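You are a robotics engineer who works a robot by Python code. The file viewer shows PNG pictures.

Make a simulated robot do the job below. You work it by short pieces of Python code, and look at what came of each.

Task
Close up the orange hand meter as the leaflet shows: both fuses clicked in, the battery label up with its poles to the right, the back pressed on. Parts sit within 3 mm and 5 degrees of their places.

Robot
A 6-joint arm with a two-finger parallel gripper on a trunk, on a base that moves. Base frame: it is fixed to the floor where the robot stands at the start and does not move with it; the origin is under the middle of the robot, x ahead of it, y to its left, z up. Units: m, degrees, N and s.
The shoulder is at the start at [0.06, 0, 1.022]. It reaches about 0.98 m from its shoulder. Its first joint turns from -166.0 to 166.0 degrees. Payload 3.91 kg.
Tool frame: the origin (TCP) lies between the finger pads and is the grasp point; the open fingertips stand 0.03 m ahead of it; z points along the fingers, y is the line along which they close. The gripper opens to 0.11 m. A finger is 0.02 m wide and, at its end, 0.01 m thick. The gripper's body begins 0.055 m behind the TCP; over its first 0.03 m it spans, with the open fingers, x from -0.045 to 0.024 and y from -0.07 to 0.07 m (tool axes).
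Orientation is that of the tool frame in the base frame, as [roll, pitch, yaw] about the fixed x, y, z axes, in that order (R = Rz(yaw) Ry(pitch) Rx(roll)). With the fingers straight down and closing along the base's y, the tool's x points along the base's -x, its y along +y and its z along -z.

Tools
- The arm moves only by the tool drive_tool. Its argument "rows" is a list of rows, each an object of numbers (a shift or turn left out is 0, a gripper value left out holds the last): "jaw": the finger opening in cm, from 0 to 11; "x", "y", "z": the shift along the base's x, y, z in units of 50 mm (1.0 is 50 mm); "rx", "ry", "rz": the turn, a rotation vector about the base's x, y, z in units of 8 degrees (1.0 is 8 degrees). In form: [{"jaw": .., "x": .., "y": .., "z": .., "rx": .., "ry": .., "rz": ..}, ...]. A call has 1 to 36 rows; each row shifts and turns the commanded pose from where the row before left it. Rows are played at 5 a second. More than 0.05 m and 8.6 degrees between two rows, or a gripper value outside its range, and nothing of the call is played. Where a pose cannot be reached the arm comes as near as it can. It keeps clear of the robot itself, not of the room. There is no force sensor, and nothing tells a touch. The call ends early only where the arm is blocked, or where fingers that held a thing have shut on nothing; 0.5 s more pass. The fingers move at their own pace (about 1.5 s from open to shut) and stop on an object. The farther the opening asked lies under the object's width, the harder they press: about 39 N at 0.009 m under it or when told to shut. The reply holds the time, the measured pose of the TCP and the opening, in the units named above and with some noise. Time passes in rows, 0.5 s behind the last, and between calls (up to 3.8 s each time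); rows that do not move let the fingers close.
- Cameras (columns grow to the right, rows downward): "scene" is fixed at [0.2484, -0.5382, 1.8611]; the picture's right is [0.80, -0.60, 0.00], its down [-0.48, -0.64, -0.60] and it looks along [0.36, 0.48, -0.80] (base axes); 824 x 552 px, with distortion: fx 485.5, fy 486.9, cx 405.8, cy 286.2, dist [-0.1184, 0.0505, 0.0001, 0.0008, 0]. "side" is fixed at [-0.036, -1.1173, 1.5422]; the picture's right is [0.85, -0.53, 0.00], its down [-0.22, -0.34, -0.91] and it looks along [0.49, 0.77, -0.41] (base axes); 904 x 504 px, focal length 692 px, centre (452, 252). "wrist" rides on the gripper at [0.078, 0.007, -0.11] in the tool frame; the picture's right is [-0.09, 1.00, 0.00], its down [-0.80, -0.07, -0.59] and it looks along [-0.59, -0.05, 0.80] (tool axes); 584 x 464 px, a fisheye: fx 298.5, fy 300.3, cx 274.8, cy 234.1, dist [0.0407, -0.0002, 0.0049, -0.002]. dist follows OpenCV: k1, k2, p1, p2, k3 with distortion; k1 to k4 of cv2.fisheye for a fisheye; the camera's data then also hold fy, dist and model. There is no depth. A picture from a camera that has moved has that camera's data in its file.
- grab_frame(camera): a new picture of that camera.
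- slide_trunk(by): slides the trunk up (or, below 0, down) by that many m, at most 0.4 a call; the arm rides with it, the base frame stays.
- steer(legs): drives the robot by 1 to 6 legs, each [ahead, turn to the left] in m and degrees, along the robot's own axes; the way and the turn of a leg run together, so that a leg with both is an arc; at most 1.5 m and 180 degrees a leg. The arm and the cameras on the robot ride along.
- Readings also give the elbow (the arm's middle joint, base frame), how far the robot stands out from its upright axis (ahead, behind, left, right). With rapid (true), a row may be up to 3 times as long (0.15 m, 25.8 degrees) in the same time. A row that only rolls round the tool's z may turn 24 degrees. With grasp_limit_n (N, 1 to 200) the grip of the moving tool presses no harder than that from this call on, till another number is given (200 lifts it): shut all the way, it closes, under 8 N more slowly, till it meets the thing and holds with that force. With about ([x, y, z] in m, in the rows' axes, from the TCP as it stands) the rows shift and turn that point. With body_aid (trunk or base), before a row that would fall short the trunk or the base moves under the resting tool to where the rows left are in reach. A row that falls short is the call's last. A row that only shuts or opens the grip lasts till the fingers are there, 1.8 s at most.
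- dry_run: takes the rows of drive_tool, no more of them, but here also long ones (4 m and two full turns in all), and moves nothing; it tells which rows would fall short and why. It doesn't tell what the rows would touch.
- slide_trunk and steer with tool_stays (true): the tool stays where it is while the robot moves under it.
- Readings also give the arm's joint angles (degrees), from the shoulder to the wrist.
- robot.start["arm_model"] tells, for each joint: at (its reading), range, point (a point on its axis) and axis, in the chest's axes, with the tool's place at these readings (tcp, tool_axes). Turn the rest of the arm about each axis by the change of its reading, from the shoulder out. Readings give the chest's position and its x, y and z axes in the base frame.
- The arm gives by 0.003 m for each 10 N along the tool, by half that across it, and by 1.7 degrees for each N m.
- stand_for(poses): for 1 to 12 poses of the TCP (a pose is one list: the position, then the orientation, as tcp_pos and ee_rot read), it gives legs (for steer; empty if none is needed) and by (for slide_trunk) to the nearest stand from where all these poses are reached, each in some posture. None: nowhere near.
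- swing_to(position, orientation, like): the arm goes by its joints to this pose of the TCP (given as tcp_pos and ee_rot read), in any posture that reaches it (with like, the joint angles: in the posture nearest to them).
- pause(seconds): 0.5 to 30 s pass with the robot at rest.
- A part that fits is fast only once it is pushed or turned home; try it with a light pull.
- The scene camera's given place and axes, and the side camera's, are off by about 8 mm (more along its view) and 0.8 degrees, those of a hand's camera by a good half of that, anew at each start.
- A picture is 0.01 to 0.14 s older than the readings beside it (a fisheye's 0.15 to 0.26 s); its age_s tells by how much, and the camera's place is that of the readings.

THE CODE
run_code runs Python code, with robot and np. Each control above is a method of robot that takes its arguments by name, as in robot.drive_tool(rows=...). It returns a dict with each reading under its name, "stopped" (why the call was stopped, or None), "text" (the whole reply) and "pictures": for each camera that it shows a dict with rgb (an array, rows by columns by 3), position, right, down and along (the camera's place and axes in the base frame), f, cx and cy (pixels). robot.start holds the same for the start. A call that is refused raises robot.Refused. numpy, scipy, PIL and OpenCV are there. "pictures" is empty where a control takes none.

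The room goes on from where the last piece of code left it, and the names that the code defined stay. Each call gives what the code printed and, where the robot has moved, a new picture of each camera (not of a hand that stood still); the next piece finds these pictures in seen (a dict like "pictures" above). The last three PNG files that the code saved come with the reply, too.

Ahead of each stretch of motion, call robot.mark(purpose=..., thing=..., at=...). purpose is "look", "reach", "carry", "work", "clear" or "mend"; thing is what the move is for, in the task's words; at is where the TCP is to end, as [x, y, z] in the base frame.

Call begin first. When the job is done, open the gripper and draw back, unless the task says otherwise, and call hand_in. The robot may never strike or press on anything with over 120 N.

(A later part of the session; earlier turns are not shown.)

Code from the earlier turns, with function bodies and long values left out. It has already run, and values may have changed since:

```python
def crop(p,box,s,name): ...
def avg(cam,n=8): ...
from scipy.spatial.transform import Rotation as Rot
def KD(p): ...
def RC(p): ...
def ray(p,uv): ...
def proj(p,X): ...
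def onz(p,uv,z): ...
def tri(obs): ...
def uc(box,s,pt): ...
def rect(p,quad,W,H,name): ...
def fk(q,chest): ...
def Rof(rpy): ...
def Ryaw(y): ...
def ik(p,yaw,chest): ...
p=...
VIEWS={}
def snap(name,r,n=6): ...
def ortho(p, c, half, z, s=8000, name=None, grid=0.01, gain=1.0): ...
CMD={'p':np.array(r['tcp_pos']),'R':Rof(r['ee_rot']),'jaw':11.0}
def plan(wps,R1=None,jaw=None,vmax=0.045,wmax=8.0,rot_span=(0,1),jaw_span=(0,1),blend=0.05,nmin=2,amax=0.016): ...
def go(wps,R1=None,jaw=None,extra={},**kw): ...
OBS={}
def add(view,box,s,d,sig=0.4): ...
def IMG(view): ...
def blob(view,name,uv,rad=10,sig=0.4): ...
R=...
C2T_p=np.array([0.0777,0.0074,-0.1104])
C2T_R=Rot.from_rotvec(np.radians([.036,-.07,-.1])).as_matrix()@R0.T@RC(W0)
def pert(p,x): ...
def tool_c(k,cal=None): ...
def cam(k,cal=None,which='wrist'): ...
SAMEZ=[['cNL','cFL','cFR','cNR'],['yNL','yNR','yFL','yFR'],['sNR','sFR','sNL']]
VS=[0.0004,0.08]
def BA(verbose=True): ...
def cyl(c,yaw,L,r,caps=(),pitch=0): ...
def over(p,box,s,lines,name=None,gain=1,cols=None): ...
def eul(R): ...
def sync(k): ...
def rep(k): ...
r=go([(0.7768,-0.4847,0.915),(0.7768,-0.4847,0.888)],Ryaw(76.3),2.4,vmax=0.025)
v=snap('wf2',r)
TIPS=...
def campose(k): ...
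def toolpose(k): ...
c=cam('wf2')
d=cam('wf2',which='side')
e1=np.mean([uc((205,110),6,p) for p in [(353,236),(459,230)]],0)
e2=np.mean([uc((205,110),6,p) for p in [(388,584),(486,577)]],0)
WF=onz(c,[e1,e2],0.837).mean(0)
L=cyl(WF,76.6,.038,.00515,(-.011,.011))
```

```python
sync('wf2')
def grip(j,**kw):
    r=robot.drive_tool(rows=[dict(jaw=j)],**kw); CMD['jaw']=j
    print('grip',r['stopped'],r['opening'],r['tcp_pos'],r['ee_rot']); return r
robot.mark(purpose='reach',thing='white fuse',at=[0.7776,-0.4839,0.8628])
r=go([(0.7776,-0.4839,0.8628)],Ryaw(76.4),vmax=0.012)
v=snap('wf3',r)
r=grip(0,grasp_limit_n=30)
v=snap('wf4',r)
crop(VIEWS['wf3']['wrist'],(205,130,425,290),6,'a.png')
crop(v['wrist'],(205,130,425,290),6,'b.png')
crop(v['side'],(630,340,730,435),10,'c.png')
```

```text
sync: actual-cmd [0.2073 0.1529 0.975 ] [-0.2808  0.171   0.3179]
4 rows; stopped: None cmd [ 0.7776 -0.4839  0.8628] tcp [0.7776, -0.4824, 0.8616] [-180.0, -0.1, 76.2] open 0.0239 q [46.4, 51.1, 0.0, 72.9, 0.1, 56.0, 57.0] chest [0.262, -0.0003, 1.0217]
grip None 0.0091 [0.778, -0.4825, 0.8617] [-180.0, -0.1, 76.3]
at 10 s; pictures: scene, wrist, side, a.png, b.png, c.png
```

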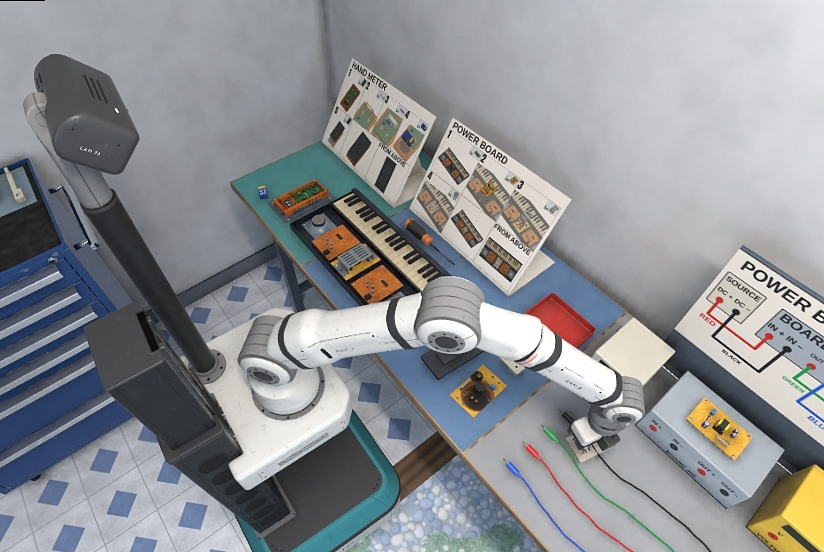

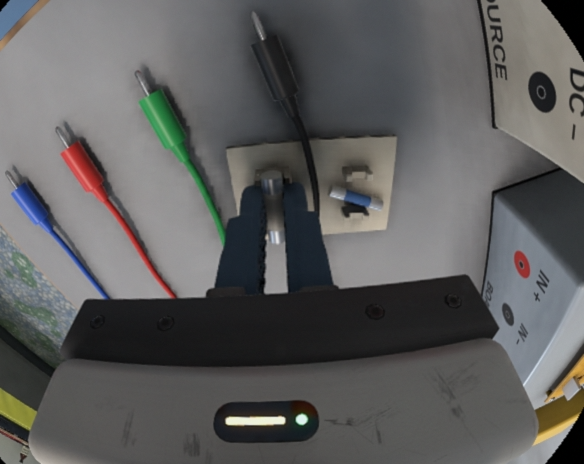

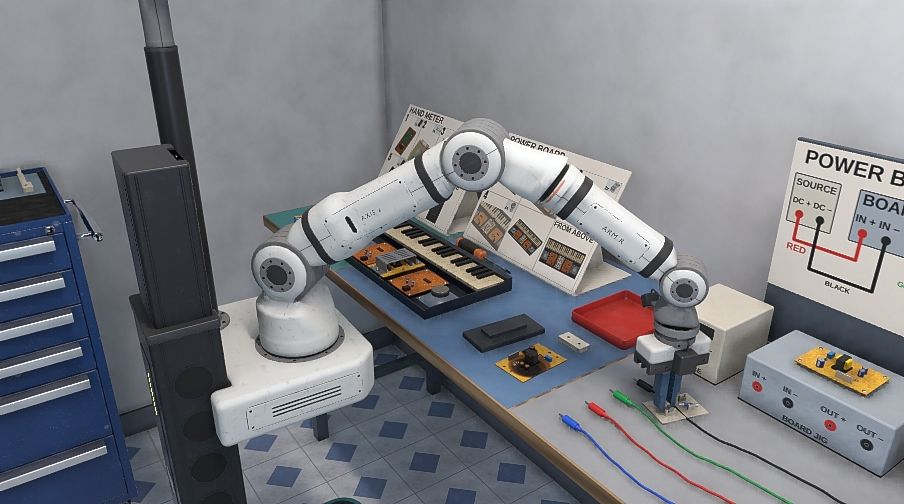

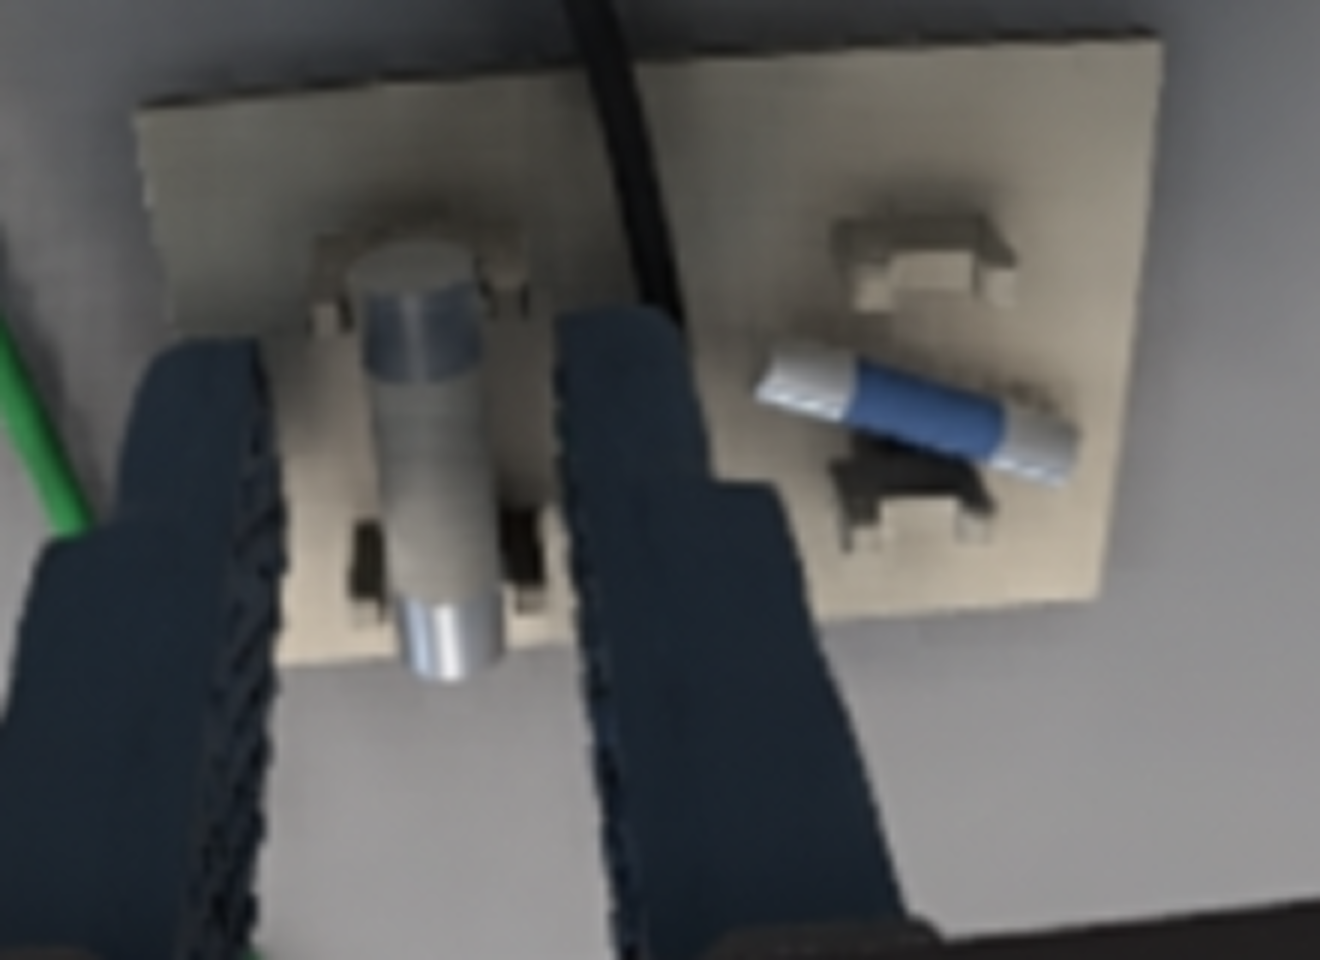

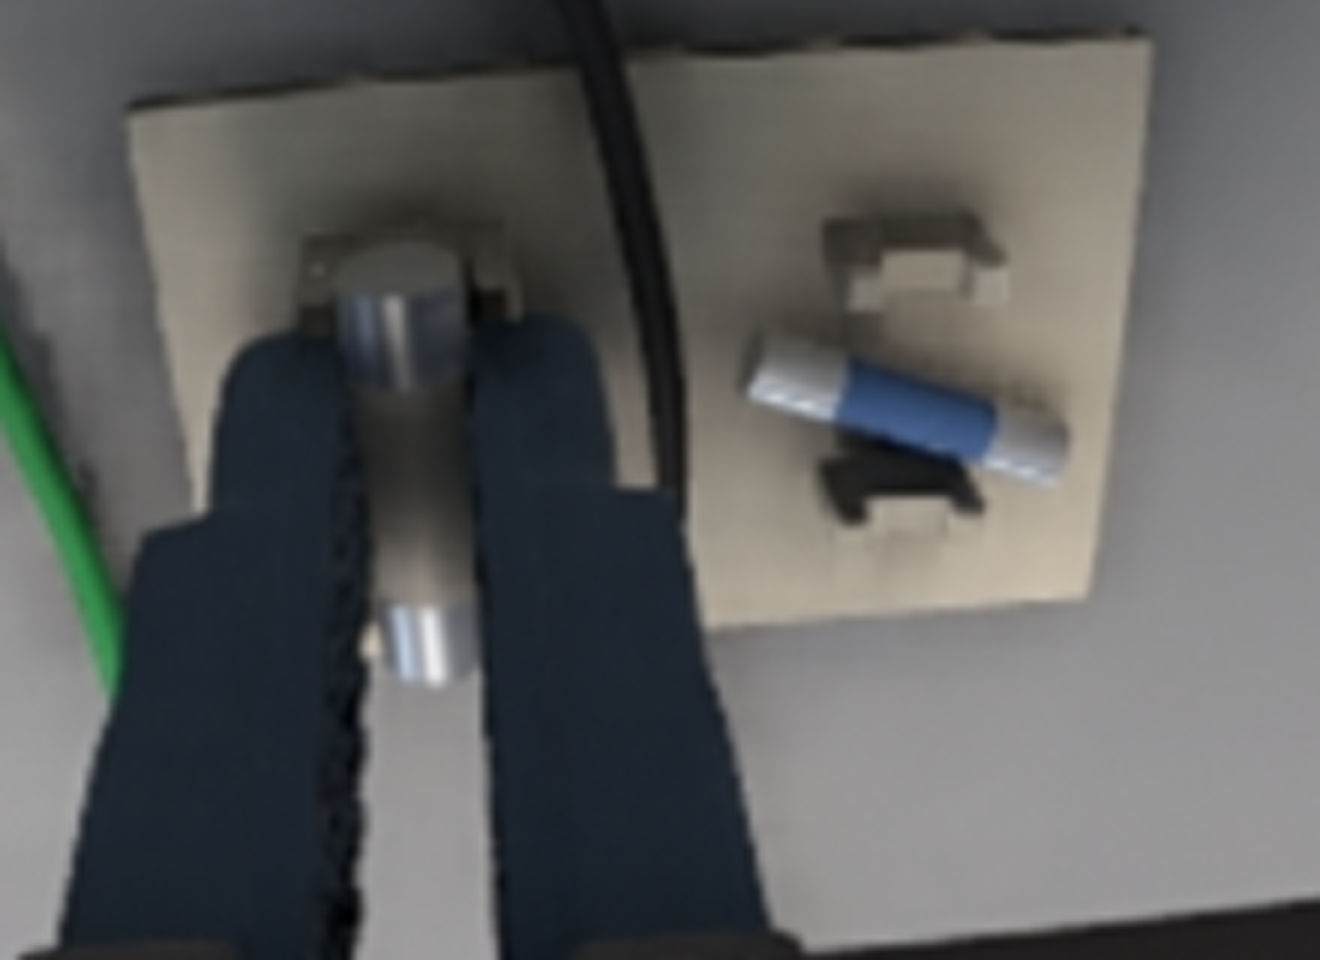

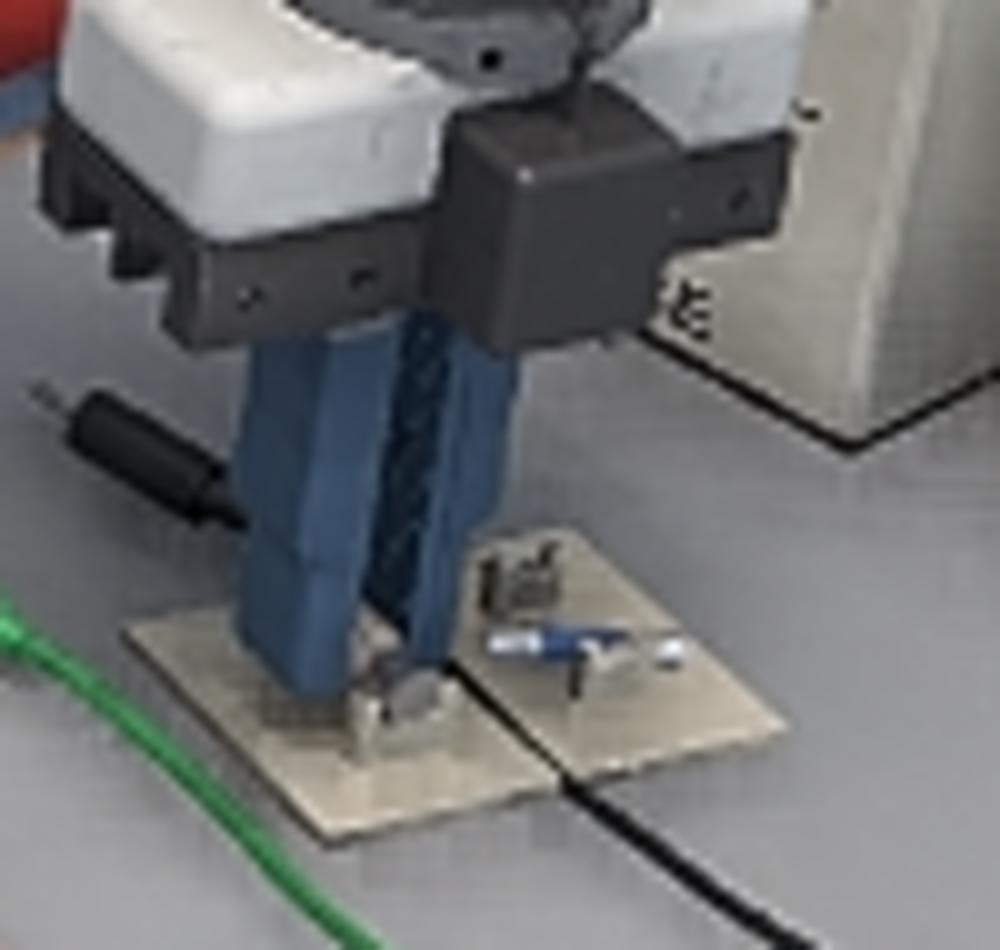

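```python
add('wf3',(205,130),6,dict(cNL=(134,114),cFL=(1164,38),cFR=(1099,598)))
add('wf4',(205,130),6,dict(cNL=(126,114),cFL=(1154,38),cFR=(1088,598)))
for k in ('wf3','wf4'):
    for n,uv,rad in [('dcm',(542,92),28),('inp',(522,264),20),('inm',(508,315),16)]: blob(k,n,np.array(uv),rad,0.6)
BA('cN')
for k in ('wf1','wf2','wf3','wf4'): print(k,'fit',tool_c(k)[0],eul(tool_c(k)[1]),'read',toolpose(k)[0],eul(toolpose(k)[1]),'cam',campose(k)[0],eul(campose(k)[1]))
for n,a,b,d in [('FL',(725,112),(412,943),(443,608)),('NL',(220,360),(551,260),(203,665)),('NR',(355,502),(305,215),(262,712)),('FR',(876,250),(188,946),(508,648))]:
    print(n,*tri([(cam('S'),uc((255,170),12,a)),(cam('stand'),uc((500,40),8,b)),(cam('D'),uc((270,90),5,d))]))
for n,a,b in [('wL',(660,203),(378,808)),('wR',(737,262),(280,808)),('bL',(528,272),(406,615)),('bR',(582,325),(323,610))]:
    print(n,*tri([(cam('S'),uc((255,170),12,a)),(cam('stand'),uc((500,40),8,b))]))
```

```text
cost 40.887726563243824 dof 150
S [3.259  3.4853 0.5952] [-0.057  -0.6974  1.2173] sd [3.6 2.9 2.6] [0.12 0.18 0.12]
D [ 1.5758 12.4546  3.3978] [-0.2218  0.1865 -0.0357] sd [4.  4.  4.3] [0.18 0.19 0.19]
M [ 0.7371 -1.0323  3.7981] [-0.3242  0.0223 -0.1308] sd [0.5 0.3 0.5] [0.09 0.15 0.11]
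T [-0.4657  0.6965]
stand [ 0.29 -0.04  0.21] [-0.05 -0.06  0.08]
start [-0.   -0.04 -0.04] [-0.01  0.01 -0.04]
wf1 [ 0.27  0.4  -0.42] [0.05 0.05 0.37]
wf2 [0.35 0.   1.83] [-0.04 -0.13 -0.03]
wf3 [-0.71 -0.12 -0.43] [ 0.01  0.04 -0.02]
wf4 [-0.33 -0.23 -0.29] [ 0.01  0.01 -0.06]
cNL [ 0.7624 -0.4504  0.8228] [0.3 0.4 0.6] {'S': [0.3, -0.1], 'D': [0.7, 0.4], 'wf1': [0.0, 0.1], 'stand': [-0.1, 0.6], 'wf2': [-0.4, -0.2], 'wf3': [0.1, 0.0], 'wf4': [-0.1, -0.0]}
cNR [ 0.7485 -0.5082  0.8228] [0.5 0.5 0.6] {'S': [-0.4, -0.2], 'D': [-0.0, -0.2], 'wf1': [0.1, 0.2]}
wf1 fit [ 0.7564 -0.4971  0.974 ] [-179.9396   -0.1392   77.1661] read [ 0.7561 -0.4975  0.9744] [180.   -0.1  76.8] cam [ 0.7556 -0.4977  0.9753] [-179.9906   -0.1203   76.7934]
wf2 fit [ 0.7774 -0.4843  0.8899] [-179.9356    0.3067   76.6696] read [ 0.7771 -0.4843  0.8881] [-179.8    0.3   76.7] cam [ 0.7768 -0.482   0.8895] [-179.7812    0.2132   76.7092]
wf3 fit [ 0.7769 -0.4825  0.8612] [-179.9613   -0.101    76.1833] read [ 0.7776 -0.4824  0.8616] [180.   -0.1  76.2] cam [ 0.7764 -0.4814  0.8622] [179.9762  -0.1466  76.2864]
wf4 fit [ 0.7777 -0.4827  0.8614] [-179.9854   -0.1088   76.2428] read [ 0.778  -0.4825  0.8617] [-180.    -0.1   76.3] cam [ 0.7766 -0.4818  0.8633] [-179.9166   -0.1481   76.4323]
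FL [0.7212 0.596  0.8447] [array([-0.3, -0.3]), array([-0.2, -0.6]), array([ 0.5, -0. ])]
NL [0.5706 0.5863 0.8453] [array([ 0.3, -0.3]), array([-0.4, -0.2]), array([-0.4, -0. ])]
NR [0.5751 0.518  0.8415] [array([0.6, 0.9]), array([0.9, 1.2]), array([-0.8, -0.4])]
FR [0.7267 0.5261 0.8425] [array([-0.4,  0.1]), array([-0.1,  0.4]), array([ 0.2, -0. ])]
wL [0.6953 0.5854 0.8331] [array([ 0. , -0.1]), array([-0.1, -0.1])]
wR [0.6855 0.5166 0.8671] [array([0. , 0.1]), array([0.2, 0.1])]
bL [0.6507 0.5727 0.8399] [array([0.1, 0.4]), array([0.6, 0.4])]
bR [0.6503 0.5398 0.8459] [array([0.1, 0.4]), array([0.8, 0.4])]
at 10 s; pictures: none, as the robot has not moved
```

```python
sync('wf4')
robot.mark(purpose='carry',thing='white fuse',at=[0.696,0.559,0.945])
wps=[(0.7777,-0.4827,1.0),(0.70,0.0,1.02),(0.696,0.559,1.0),(0.696,0.559,0.945)]
rows,_,_=plan(wps,Ryaw(93),rot_span=(.1,.9),blend=0.08); print(len(rows),robot.dry_run(rows=rows)['text'])
r=go(wps,Ryaw(93),rot_span=(.1,.9),blend=0.08)
v=snap('m1',r)
crop(v['wrist'],(60,60,360,260),4.4,'a.png')
ortho(cam('m1'),(0.65,0.557),(0.09,0.06),0.835,s=7000,name='b.png',gain=1.3)
crop(v['scene'],(240,130,360,240),9,'c.png')
```

```text
sync: actual-cmd [ 0.0734  1.1699 -1.3864] [ 0.1092 -0.0115 -0.1571]
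30 every row is in reach
30 rows; stopped: None cmd [0.696 0.559 0.945] tcp [0.6971, 0.5605, 0.9483] [179.8, 0.0, 92.9] open 0.0091 q [-56.6, 47.1, 0.0, 66.4, -0.2, 66.4, 143.5] chest [0.262, -0.0003, 1.0217]
at 17 s; pictures: scene, wrist, side, a.png, b.png, c.png
```

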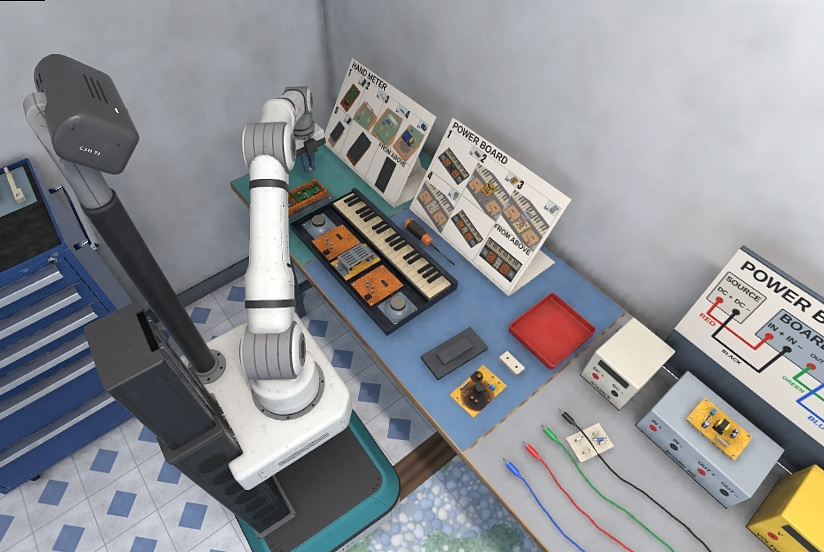

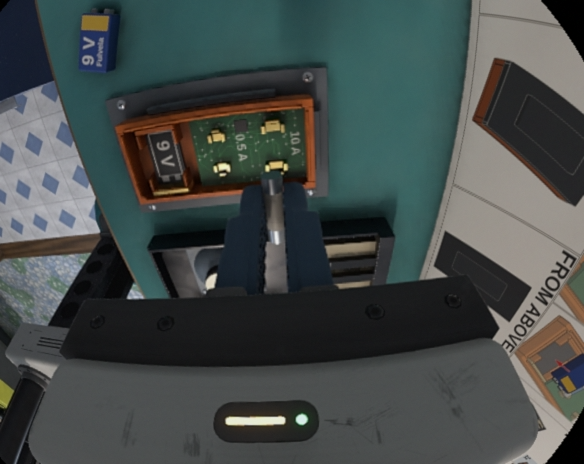

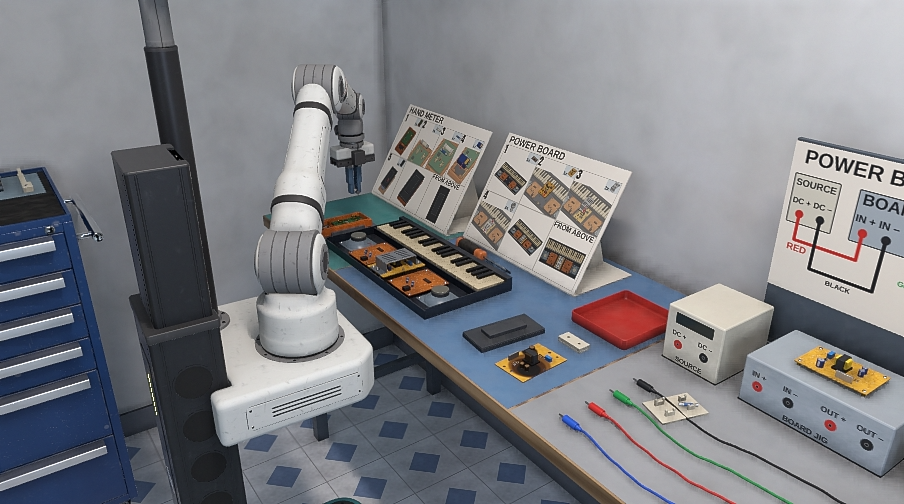

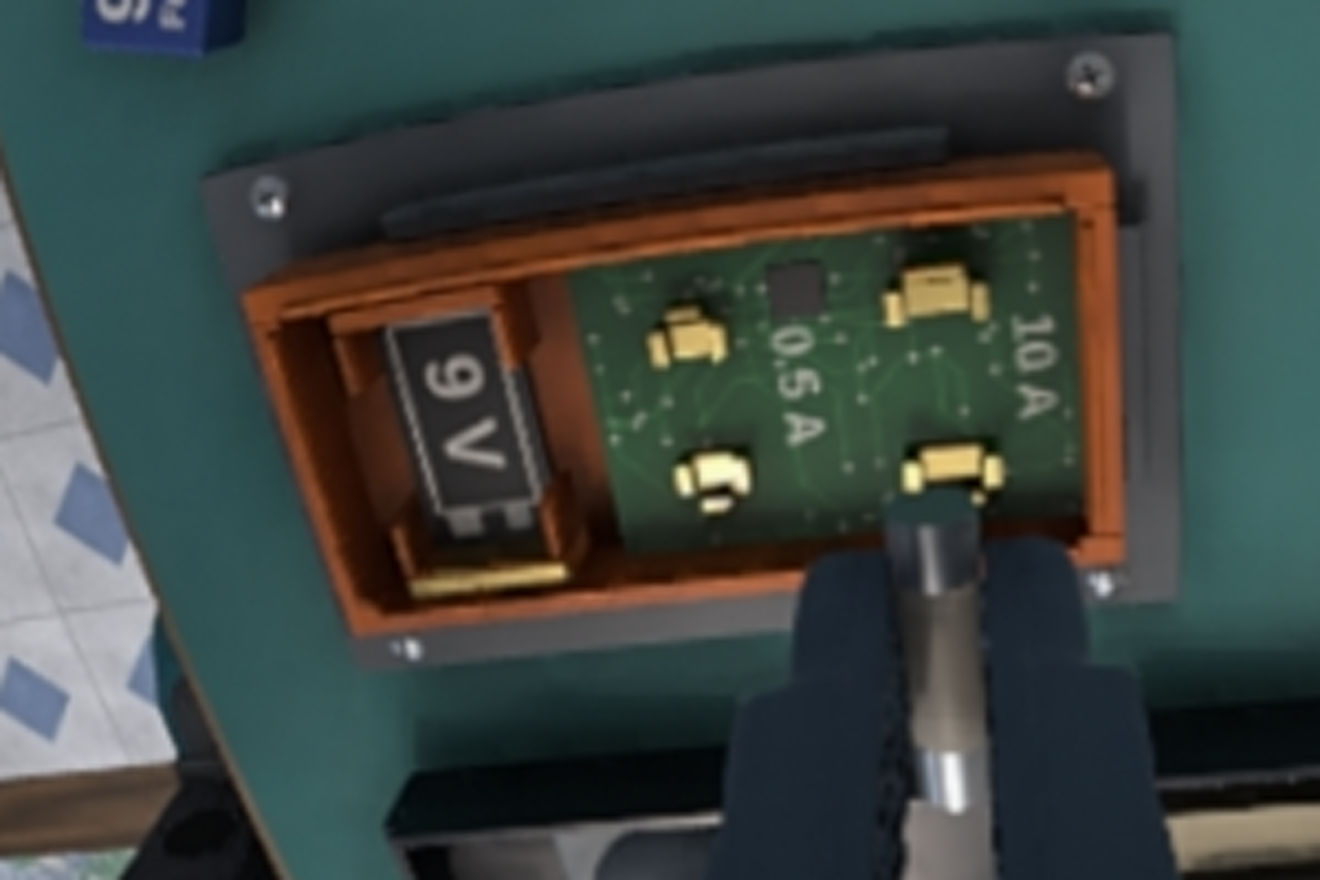

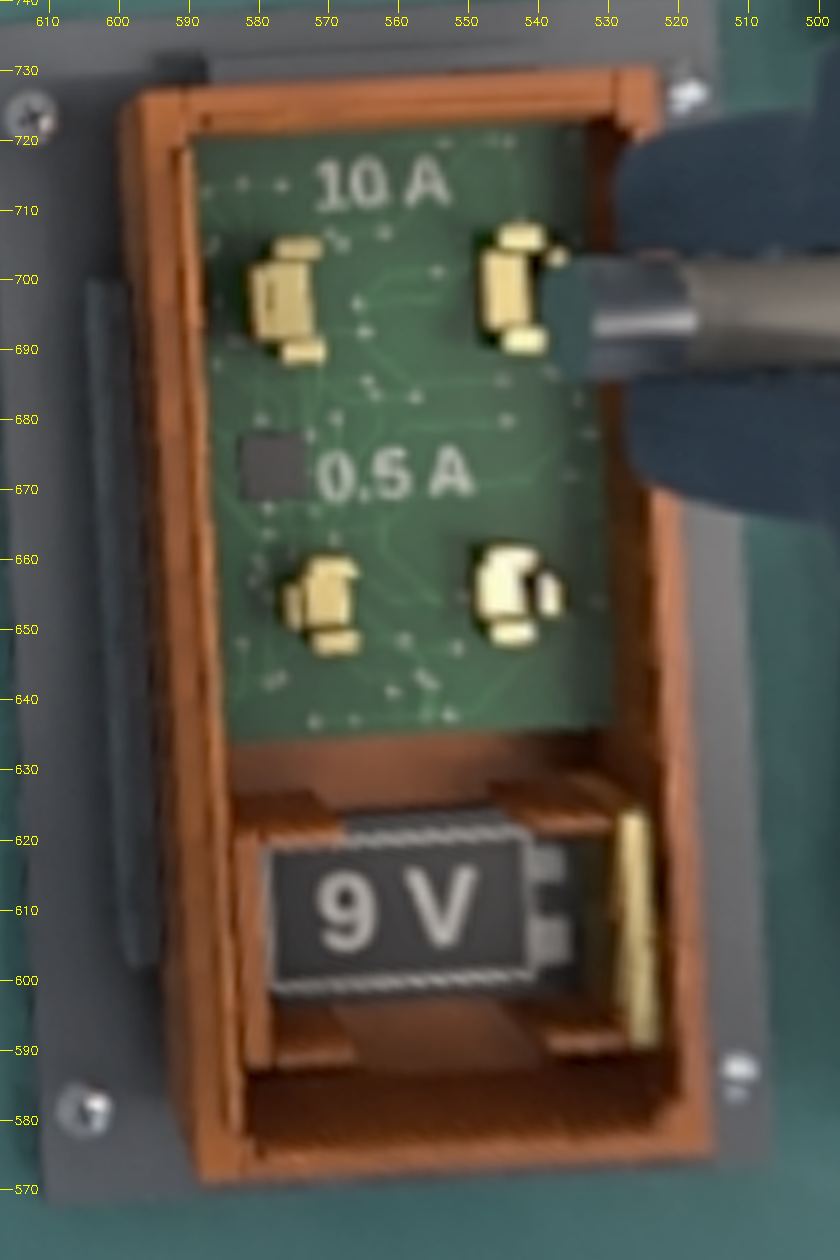

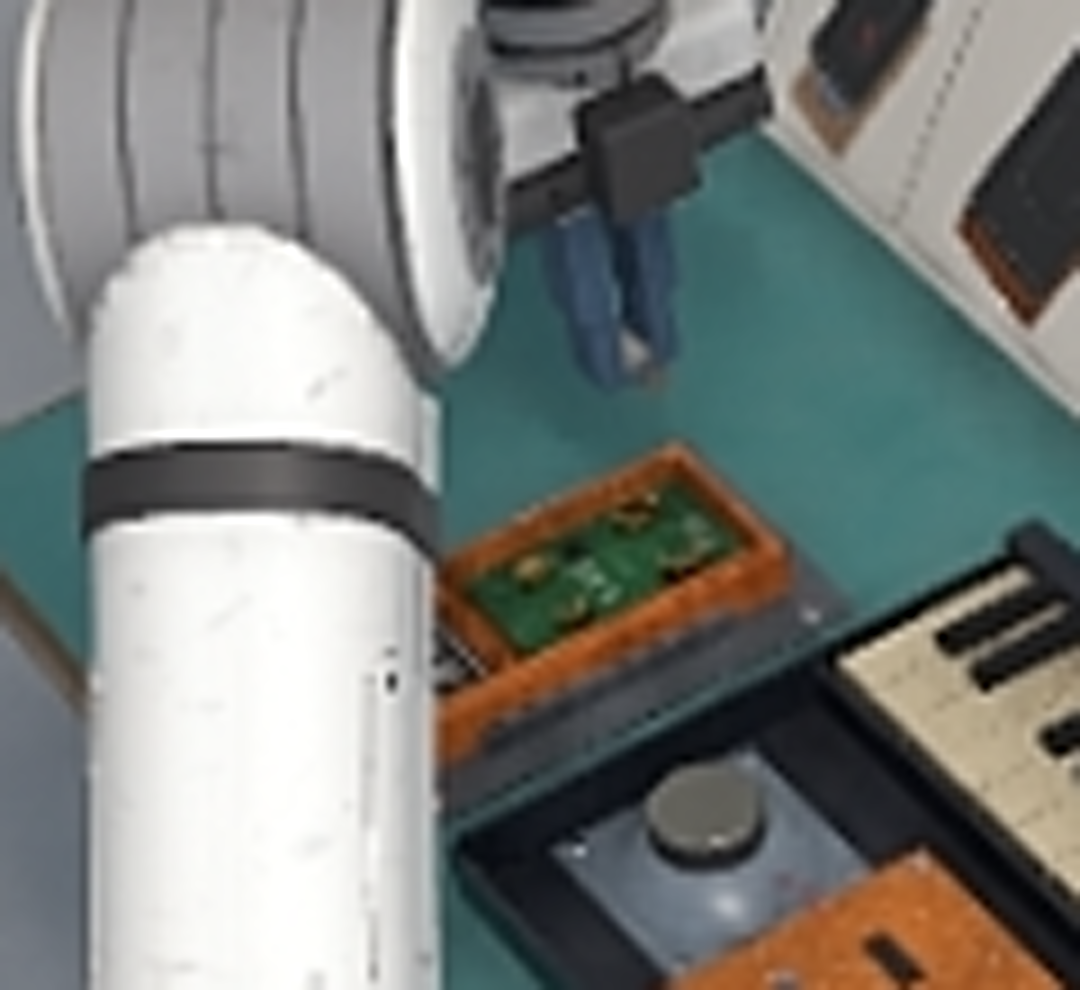

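```python
def cropg(p,box,s,name,g=1.4): over(p,box,s,[],name,gain=g)
w=VIEWS['m1']['wrist']
cropg(w,(100,85,215,220),9,'a.png'); cropg(w,(200,60,335,210),8,'b.png'); cropg(w,(235,155,315,255),10,'c.png',1.6)
```

```text
at 17 s; pictures: a.png, b.png, c.png
```

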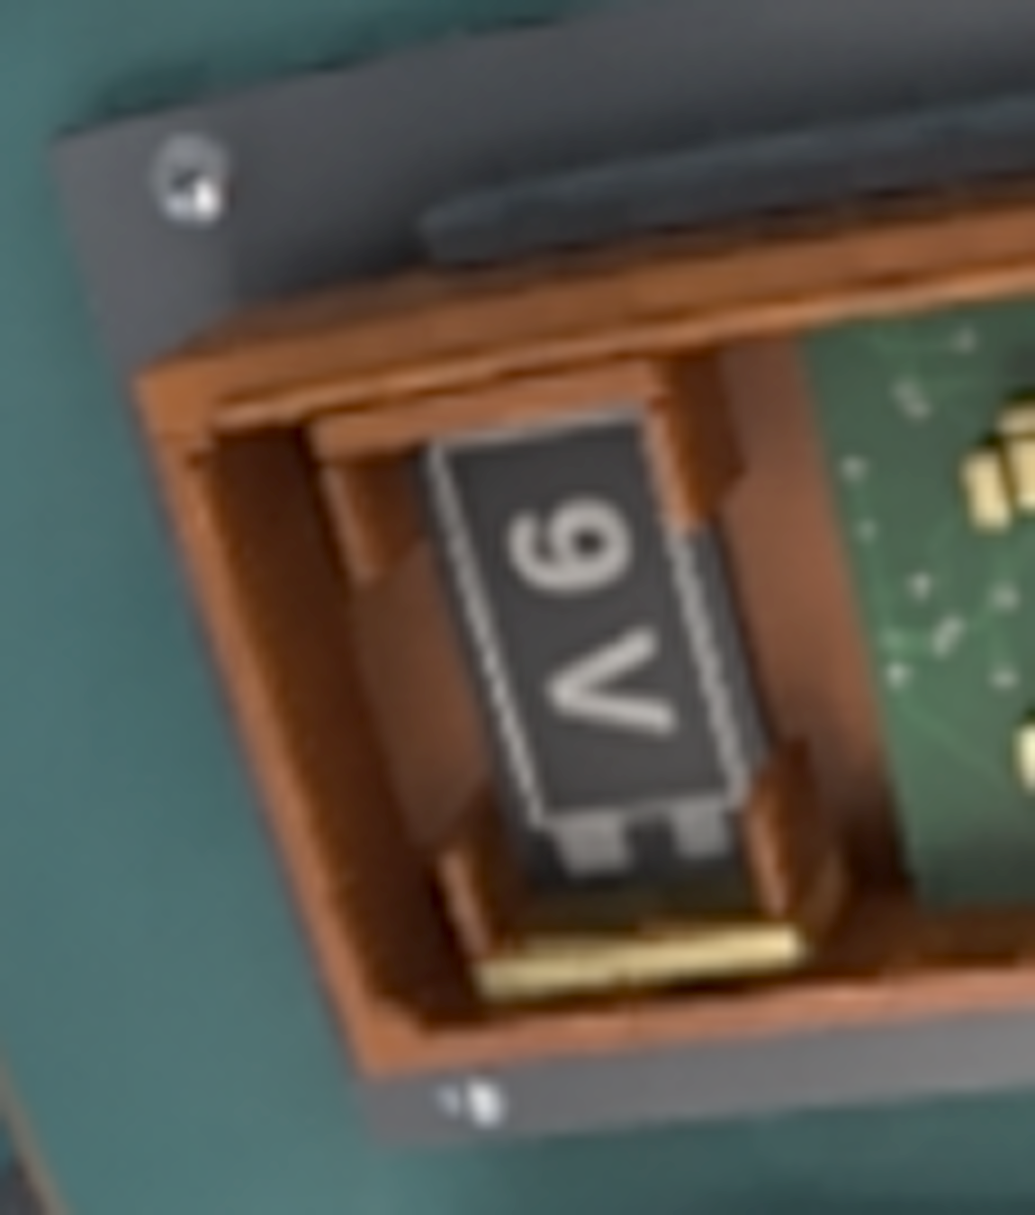

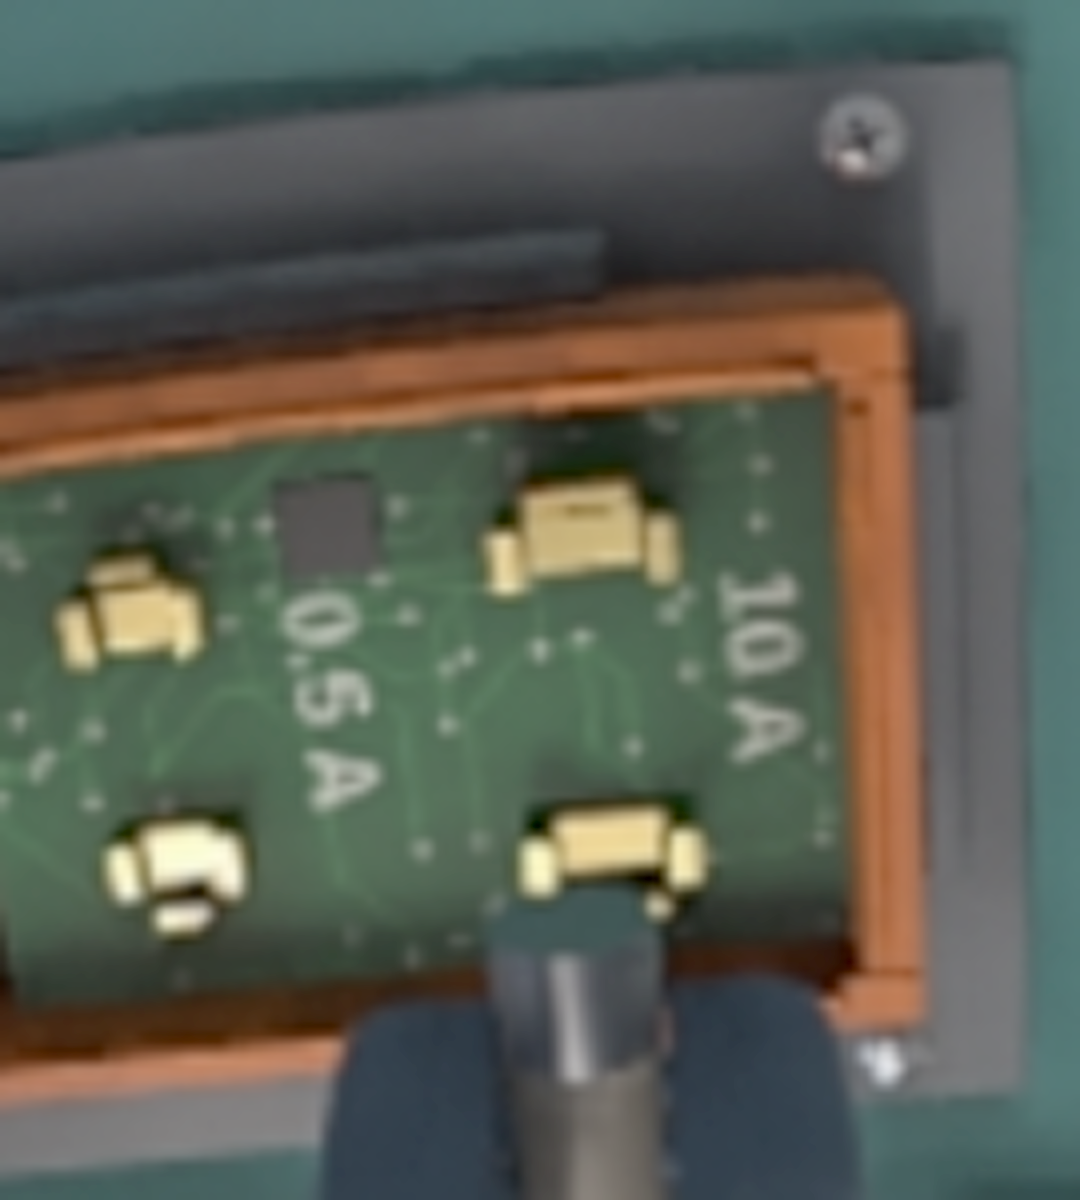

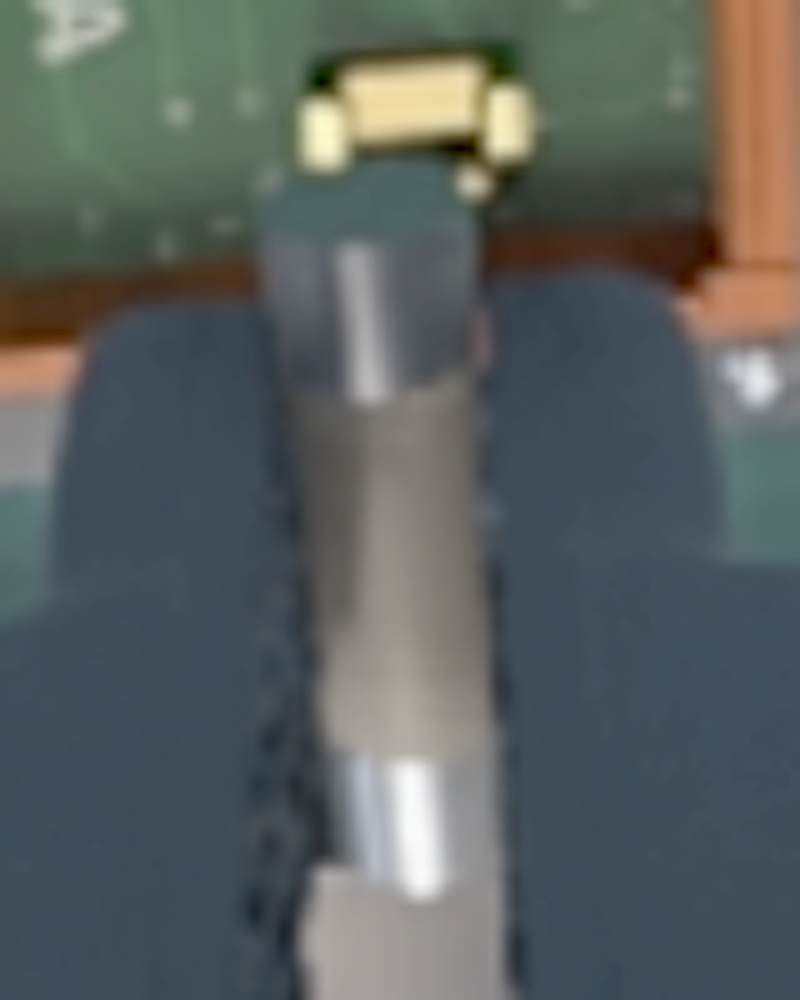

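```python
add('m1',(100,85),9,dict(sNL=(189,180),sNR=(471,1103),rNL=(135,378),rNR=(364,1079),pNL=(50,145),pNR=(376,1146),v1=(853,467),v2=(921,585),v3=(898,673),v4=(1003,677),v5=(964,340)),0.4)
add('m1',(200,60),8,dict(sFL=(862,137),sFR=(885,1060),rFL=(906,305),rFR=(925,1021),pFL=(1016,58),v6=(540,650),v7=(583,637),v8=(632,746),v9=(448,724),v10=(422,849),v11=(407,615),v12=(759,522),v13=(689,672),
   kwLn=(505,564),kwLf=(663,549),kwRn=(540,868),kwRf=(687,856),kbLn=(77,638),kbLf=(188,628),kbRn=(124,876),kbRf=(232,868),kbRe=(185,917),kbLe=(123,571)),0.35)
add('S',(255,170),12,dict(rFL=(725,112),rNL=(220,360),rFR=(876,250),pNL=(150,393),pNR=(372,636)),0.7)
add('stand',(500,40),8,dict(rFL=(412,943),rNL=(551,260),rFR=(188,946),pNR=(182,120),pNL=(548,186)),0.7)
add('D',(270,90),5,dict(rFL=(443,608),rNL=(203,665),rFR=(508,648)),0.7)
SAMEZ+= [['rNL','rNR','rFL','rFR']]
BA(('r','s','p'))
for k in ('wf4','m1'): print(k,'fit',tool_c(k)[0],eul(tool_c(k)[1]),'read',toolpose(k)[0],eul(toolpose(k)[1]),'cam',campose(k)[0],eul(campose(k)[1]))
c=cam('m1')
for z in (0.838,0.841):
    K=onz(c,[OBS[n]['m1'][0] for n in ('kwLn','kwLf','kwRn','kwRf')],z); print(K,K.mean(0))
def intool(k,L):
    p,R=tool_c(k); return [l@R.T+p for l in L]
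p,R=tool_c('wf4'); print('fuse in tool',R.T@(np.array([0.7780,-0.4837,0.8376])-p))
over(c,(235,155,315,255),10,intool('m1',cyl([-0.001,0,0.0240],0,.038,.00515,(-.011,.011))),'a.png',gain=1.6)
```

```text
Traceback (most recent call last):
  File "code21", line 9, in <module>
    BA(('r','s','p'))
    ~~^^^^^^^^^^^^^^^
  File "code12", line 54, in BA
    s=least_squares(f,x0,x_scale=1e-3,loss='soft_l1',f_scale=2,max_nfev=30)
  File "code12", line 52, in f
    z=X[[names.index(n) for n in g],2]; out.append((z-z.mean())/.0002)
         ~~~~~~~~~~~^^^
ValueError: 'rNR' is not in list
at 17 s; pictures: none, as the robot has not moved
```

```python
SAMEZ[-1]=['rNL','rFL','rFR']
BA(('r','s','p'))
def showfit(*ks):
    for k in ks: print(k,'fit',tool_c(k)[0],eul(tool_c(k)[1]),'read',toolpose(k)[0],eul(toolpose(k)[1]),'cam',campose(k)[0],eul(campose(k)[1]))
showfit('wf4','m1')
c=cam('m1')
for z in (0.838,0.841):
    K=onz(c,[OBS[n]['m1'][0] for n in ('kwLn','kwLf','kwRn','kwRf')],z); print(K,K.mean(0))
def intool(k,L):
    p,R=tool_c(k); return [l@R.T+p for l in L]
p,R=tool_c('wf4'); print('fuse in tool',R.T@(np.array([0.7780,-0.4837,0.8376])-p))
over(c,(235,155,315,255),10,intool('m1',cyl([-0.001,0,0.0240],0,.038,.00515,(-.011,.011))),'a.png',gain=1.6)
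```

```text
cost 48.35055017014557 dof 180
S [ 2.1995  5.4825 -0.4248] [-0.0979 -0.7543  1.0569] sd [3.3 2.3 2.4] [0.1  0.16 0.08]
D [ 0.5893 16.0225  4.5118] [-0.3046  0.2233 -0.1999] sd [3.5 1.8 4. ] [0.1  0.19 0.11]
M [ 0.8037 -0.7249  4.2269] [-0.275  -0.1031  0.0299] sd [0.5 0.2 0.5] [0.08 0.13 0.08]
T [-0.5351  0.647 ]
m1 [-0.37  0.17  0.25] [ 0.02  0.04 -0.02]
stand [ 0.88 -0.02 -0.22] [-0.04 -0.13  0.05]
start [ 0.02 -0.06 -0.1 ] [ 0.01  0.02 -0.06]
wf1 [ 0.32  0.54 -0.42] [0.06 0.04 0.37]
wf2 [ 0.32 -0.06  1.91] [-0.04 -0.13 -0.03]
wf3 [-0.76 -0.25 -0.31] [ 0.01  0.03 -0.02]
wf4 [-0.38 -0.36 -0.17] [ 0.01  0.01 -0.06]
sNR [0.5786 0.5042 0.8225] [0.8 0.8 0.9] {'S': [0.1, 0.1], 'stand': [-0.5, -0.1], 'start': [-0.2, 0.5], 'm1': [-0.1, -0.2]}
sFR [0.7275 0.5117 0.8224] [0.6 0.7 1. ] {'S': [-0.1, -0.0], 'stand': [0.1, -0.1], 'm1': [0.0, 0.0]}
sNL [0.5738 0.6031 0.8224] [0.8 0.7 1. ] {'S': [0.1, -0.3], 'stand': [0.4, 0.6], 'start': [-0.4, -0.8], 'm1': [-0.1, 0.1]}
rNL [0.5746 0.5899 0.8416] [0.9 0.7 1. ] {'m1': [-0.0, -0.0], 'S': [0.2, -0.4], 'stand': [-0.3, 0.2], 'D': [-0.5, 0.3]}
pNL [0.5599 0.6088 0.8219] [1.  0.7 1.4] {'m1': [-0.1, -0.0], 'S': [0.4, 0.1], 'stand': [-0.2, 0.2]}
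pNR [0.5646 0.4981 0.8202] [0.9 0.8 1.2] {'m1': [-0.0, 0.0], 'S': [-0.6, 0.3], 'stand': [-0.2, 0.5]}
rFL [0.7259 0.5982 0.8416] [0.6 0.6 1.1] {'m1': [-0.0, -0.0], 'S': [-0.2, -0.4], 'stand': [-0.4, -0.4], 'D': [0.7, 0.1]}
rFR [0.7291 0.5265 0.8415] [0.6 0.7 1.1] {'m1': [0.0, 0.0], 'S': [-0.7, 0.0], 'stand': [0.2, 0.0], 'D': [-0.1, -0.2]}
wf4 fit [ 0.7776 -0.4829  0.8615] [-179.9893   -0.1071   76.2407] read [ 0.778  -0.4825  0.8617] [-180.    -0.1   76.3] cam [ 0.7766 -0.4818  0.8633] [-179.9166   -0.1481   76.4323]
m1 fit [0.6967 0.5607 0.9486] [179.8418  -0.0199  92.8814] read [0.6971 0.5605 0.9483] [179.8   0.   92.9] cam [0.6964 0.5607 0.9482] [179.8987  -0.004   92.8811]
[[0.6894 0.5742 0.838 ]
 [0.704  0.575  0.838 ]
 [0.691  0.5431 0.838 ]
 [0.7055 0.5438 0.838 ]] [0.6975 0.559  0.838 ]
[[0.6895 0.5751 0.841 ]
 [0.7039 0.5759 0.841 ]
 [0.6911 0.5444 0.841 ]
 [0.7054 0.5451 0.841 ]] [0.6975 0.5601 0.841 ]
fuse in tool [-0.0008  0.0006  0.0239]
at 17 s; pictures: a.png
```

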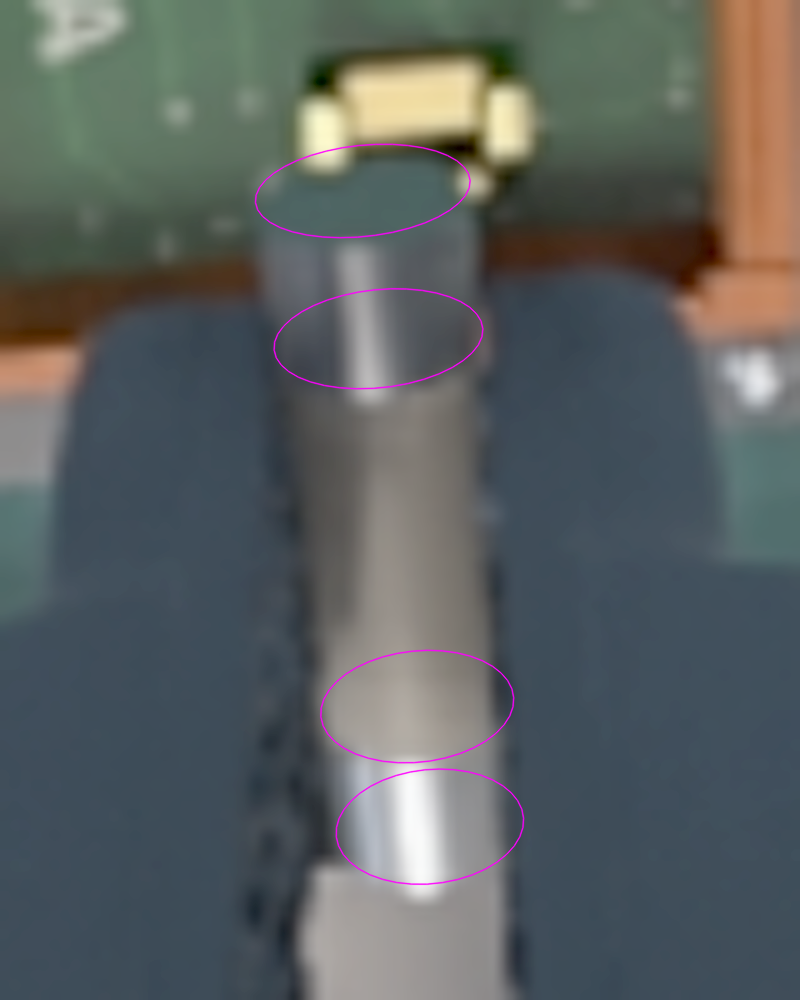

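```python
sync('m1')
robot.mark(purpose='carry',thing='white fuse',at=[0.6975,0.5617,0.885])
r=go([(0.6975,0.5617,0.885)],Ryaw(92.9),vmax=0.02)
v=snap('m2',r); w=v['wrist']
cropg(w,(50,110,215,290),7,'a.png'); cropg(w,(170,90,350,260),7,'b.png')
crop(v['scene'],(280,150,350,220),14,'c.png')
```

```text
sync: actual-cmd [0.7311 1.6746 3.5507] [ 0.028  -0.157  -0.1186]
6 rows; stopped: None cmd [0.6975 0.5617 0.885 ] tcp [0.6955, 0.5606, 0.8821] [179.8, 0.2, 92.8] open 0.0091 q [-56.7, 51.1, 0.0, 69.5, -0.2, 59.3, 143.6] chest [0.262, -0.0001, 1.0217]
at 18 s; pictures: scene, wrist, side, a.png, b.png, c.png
```

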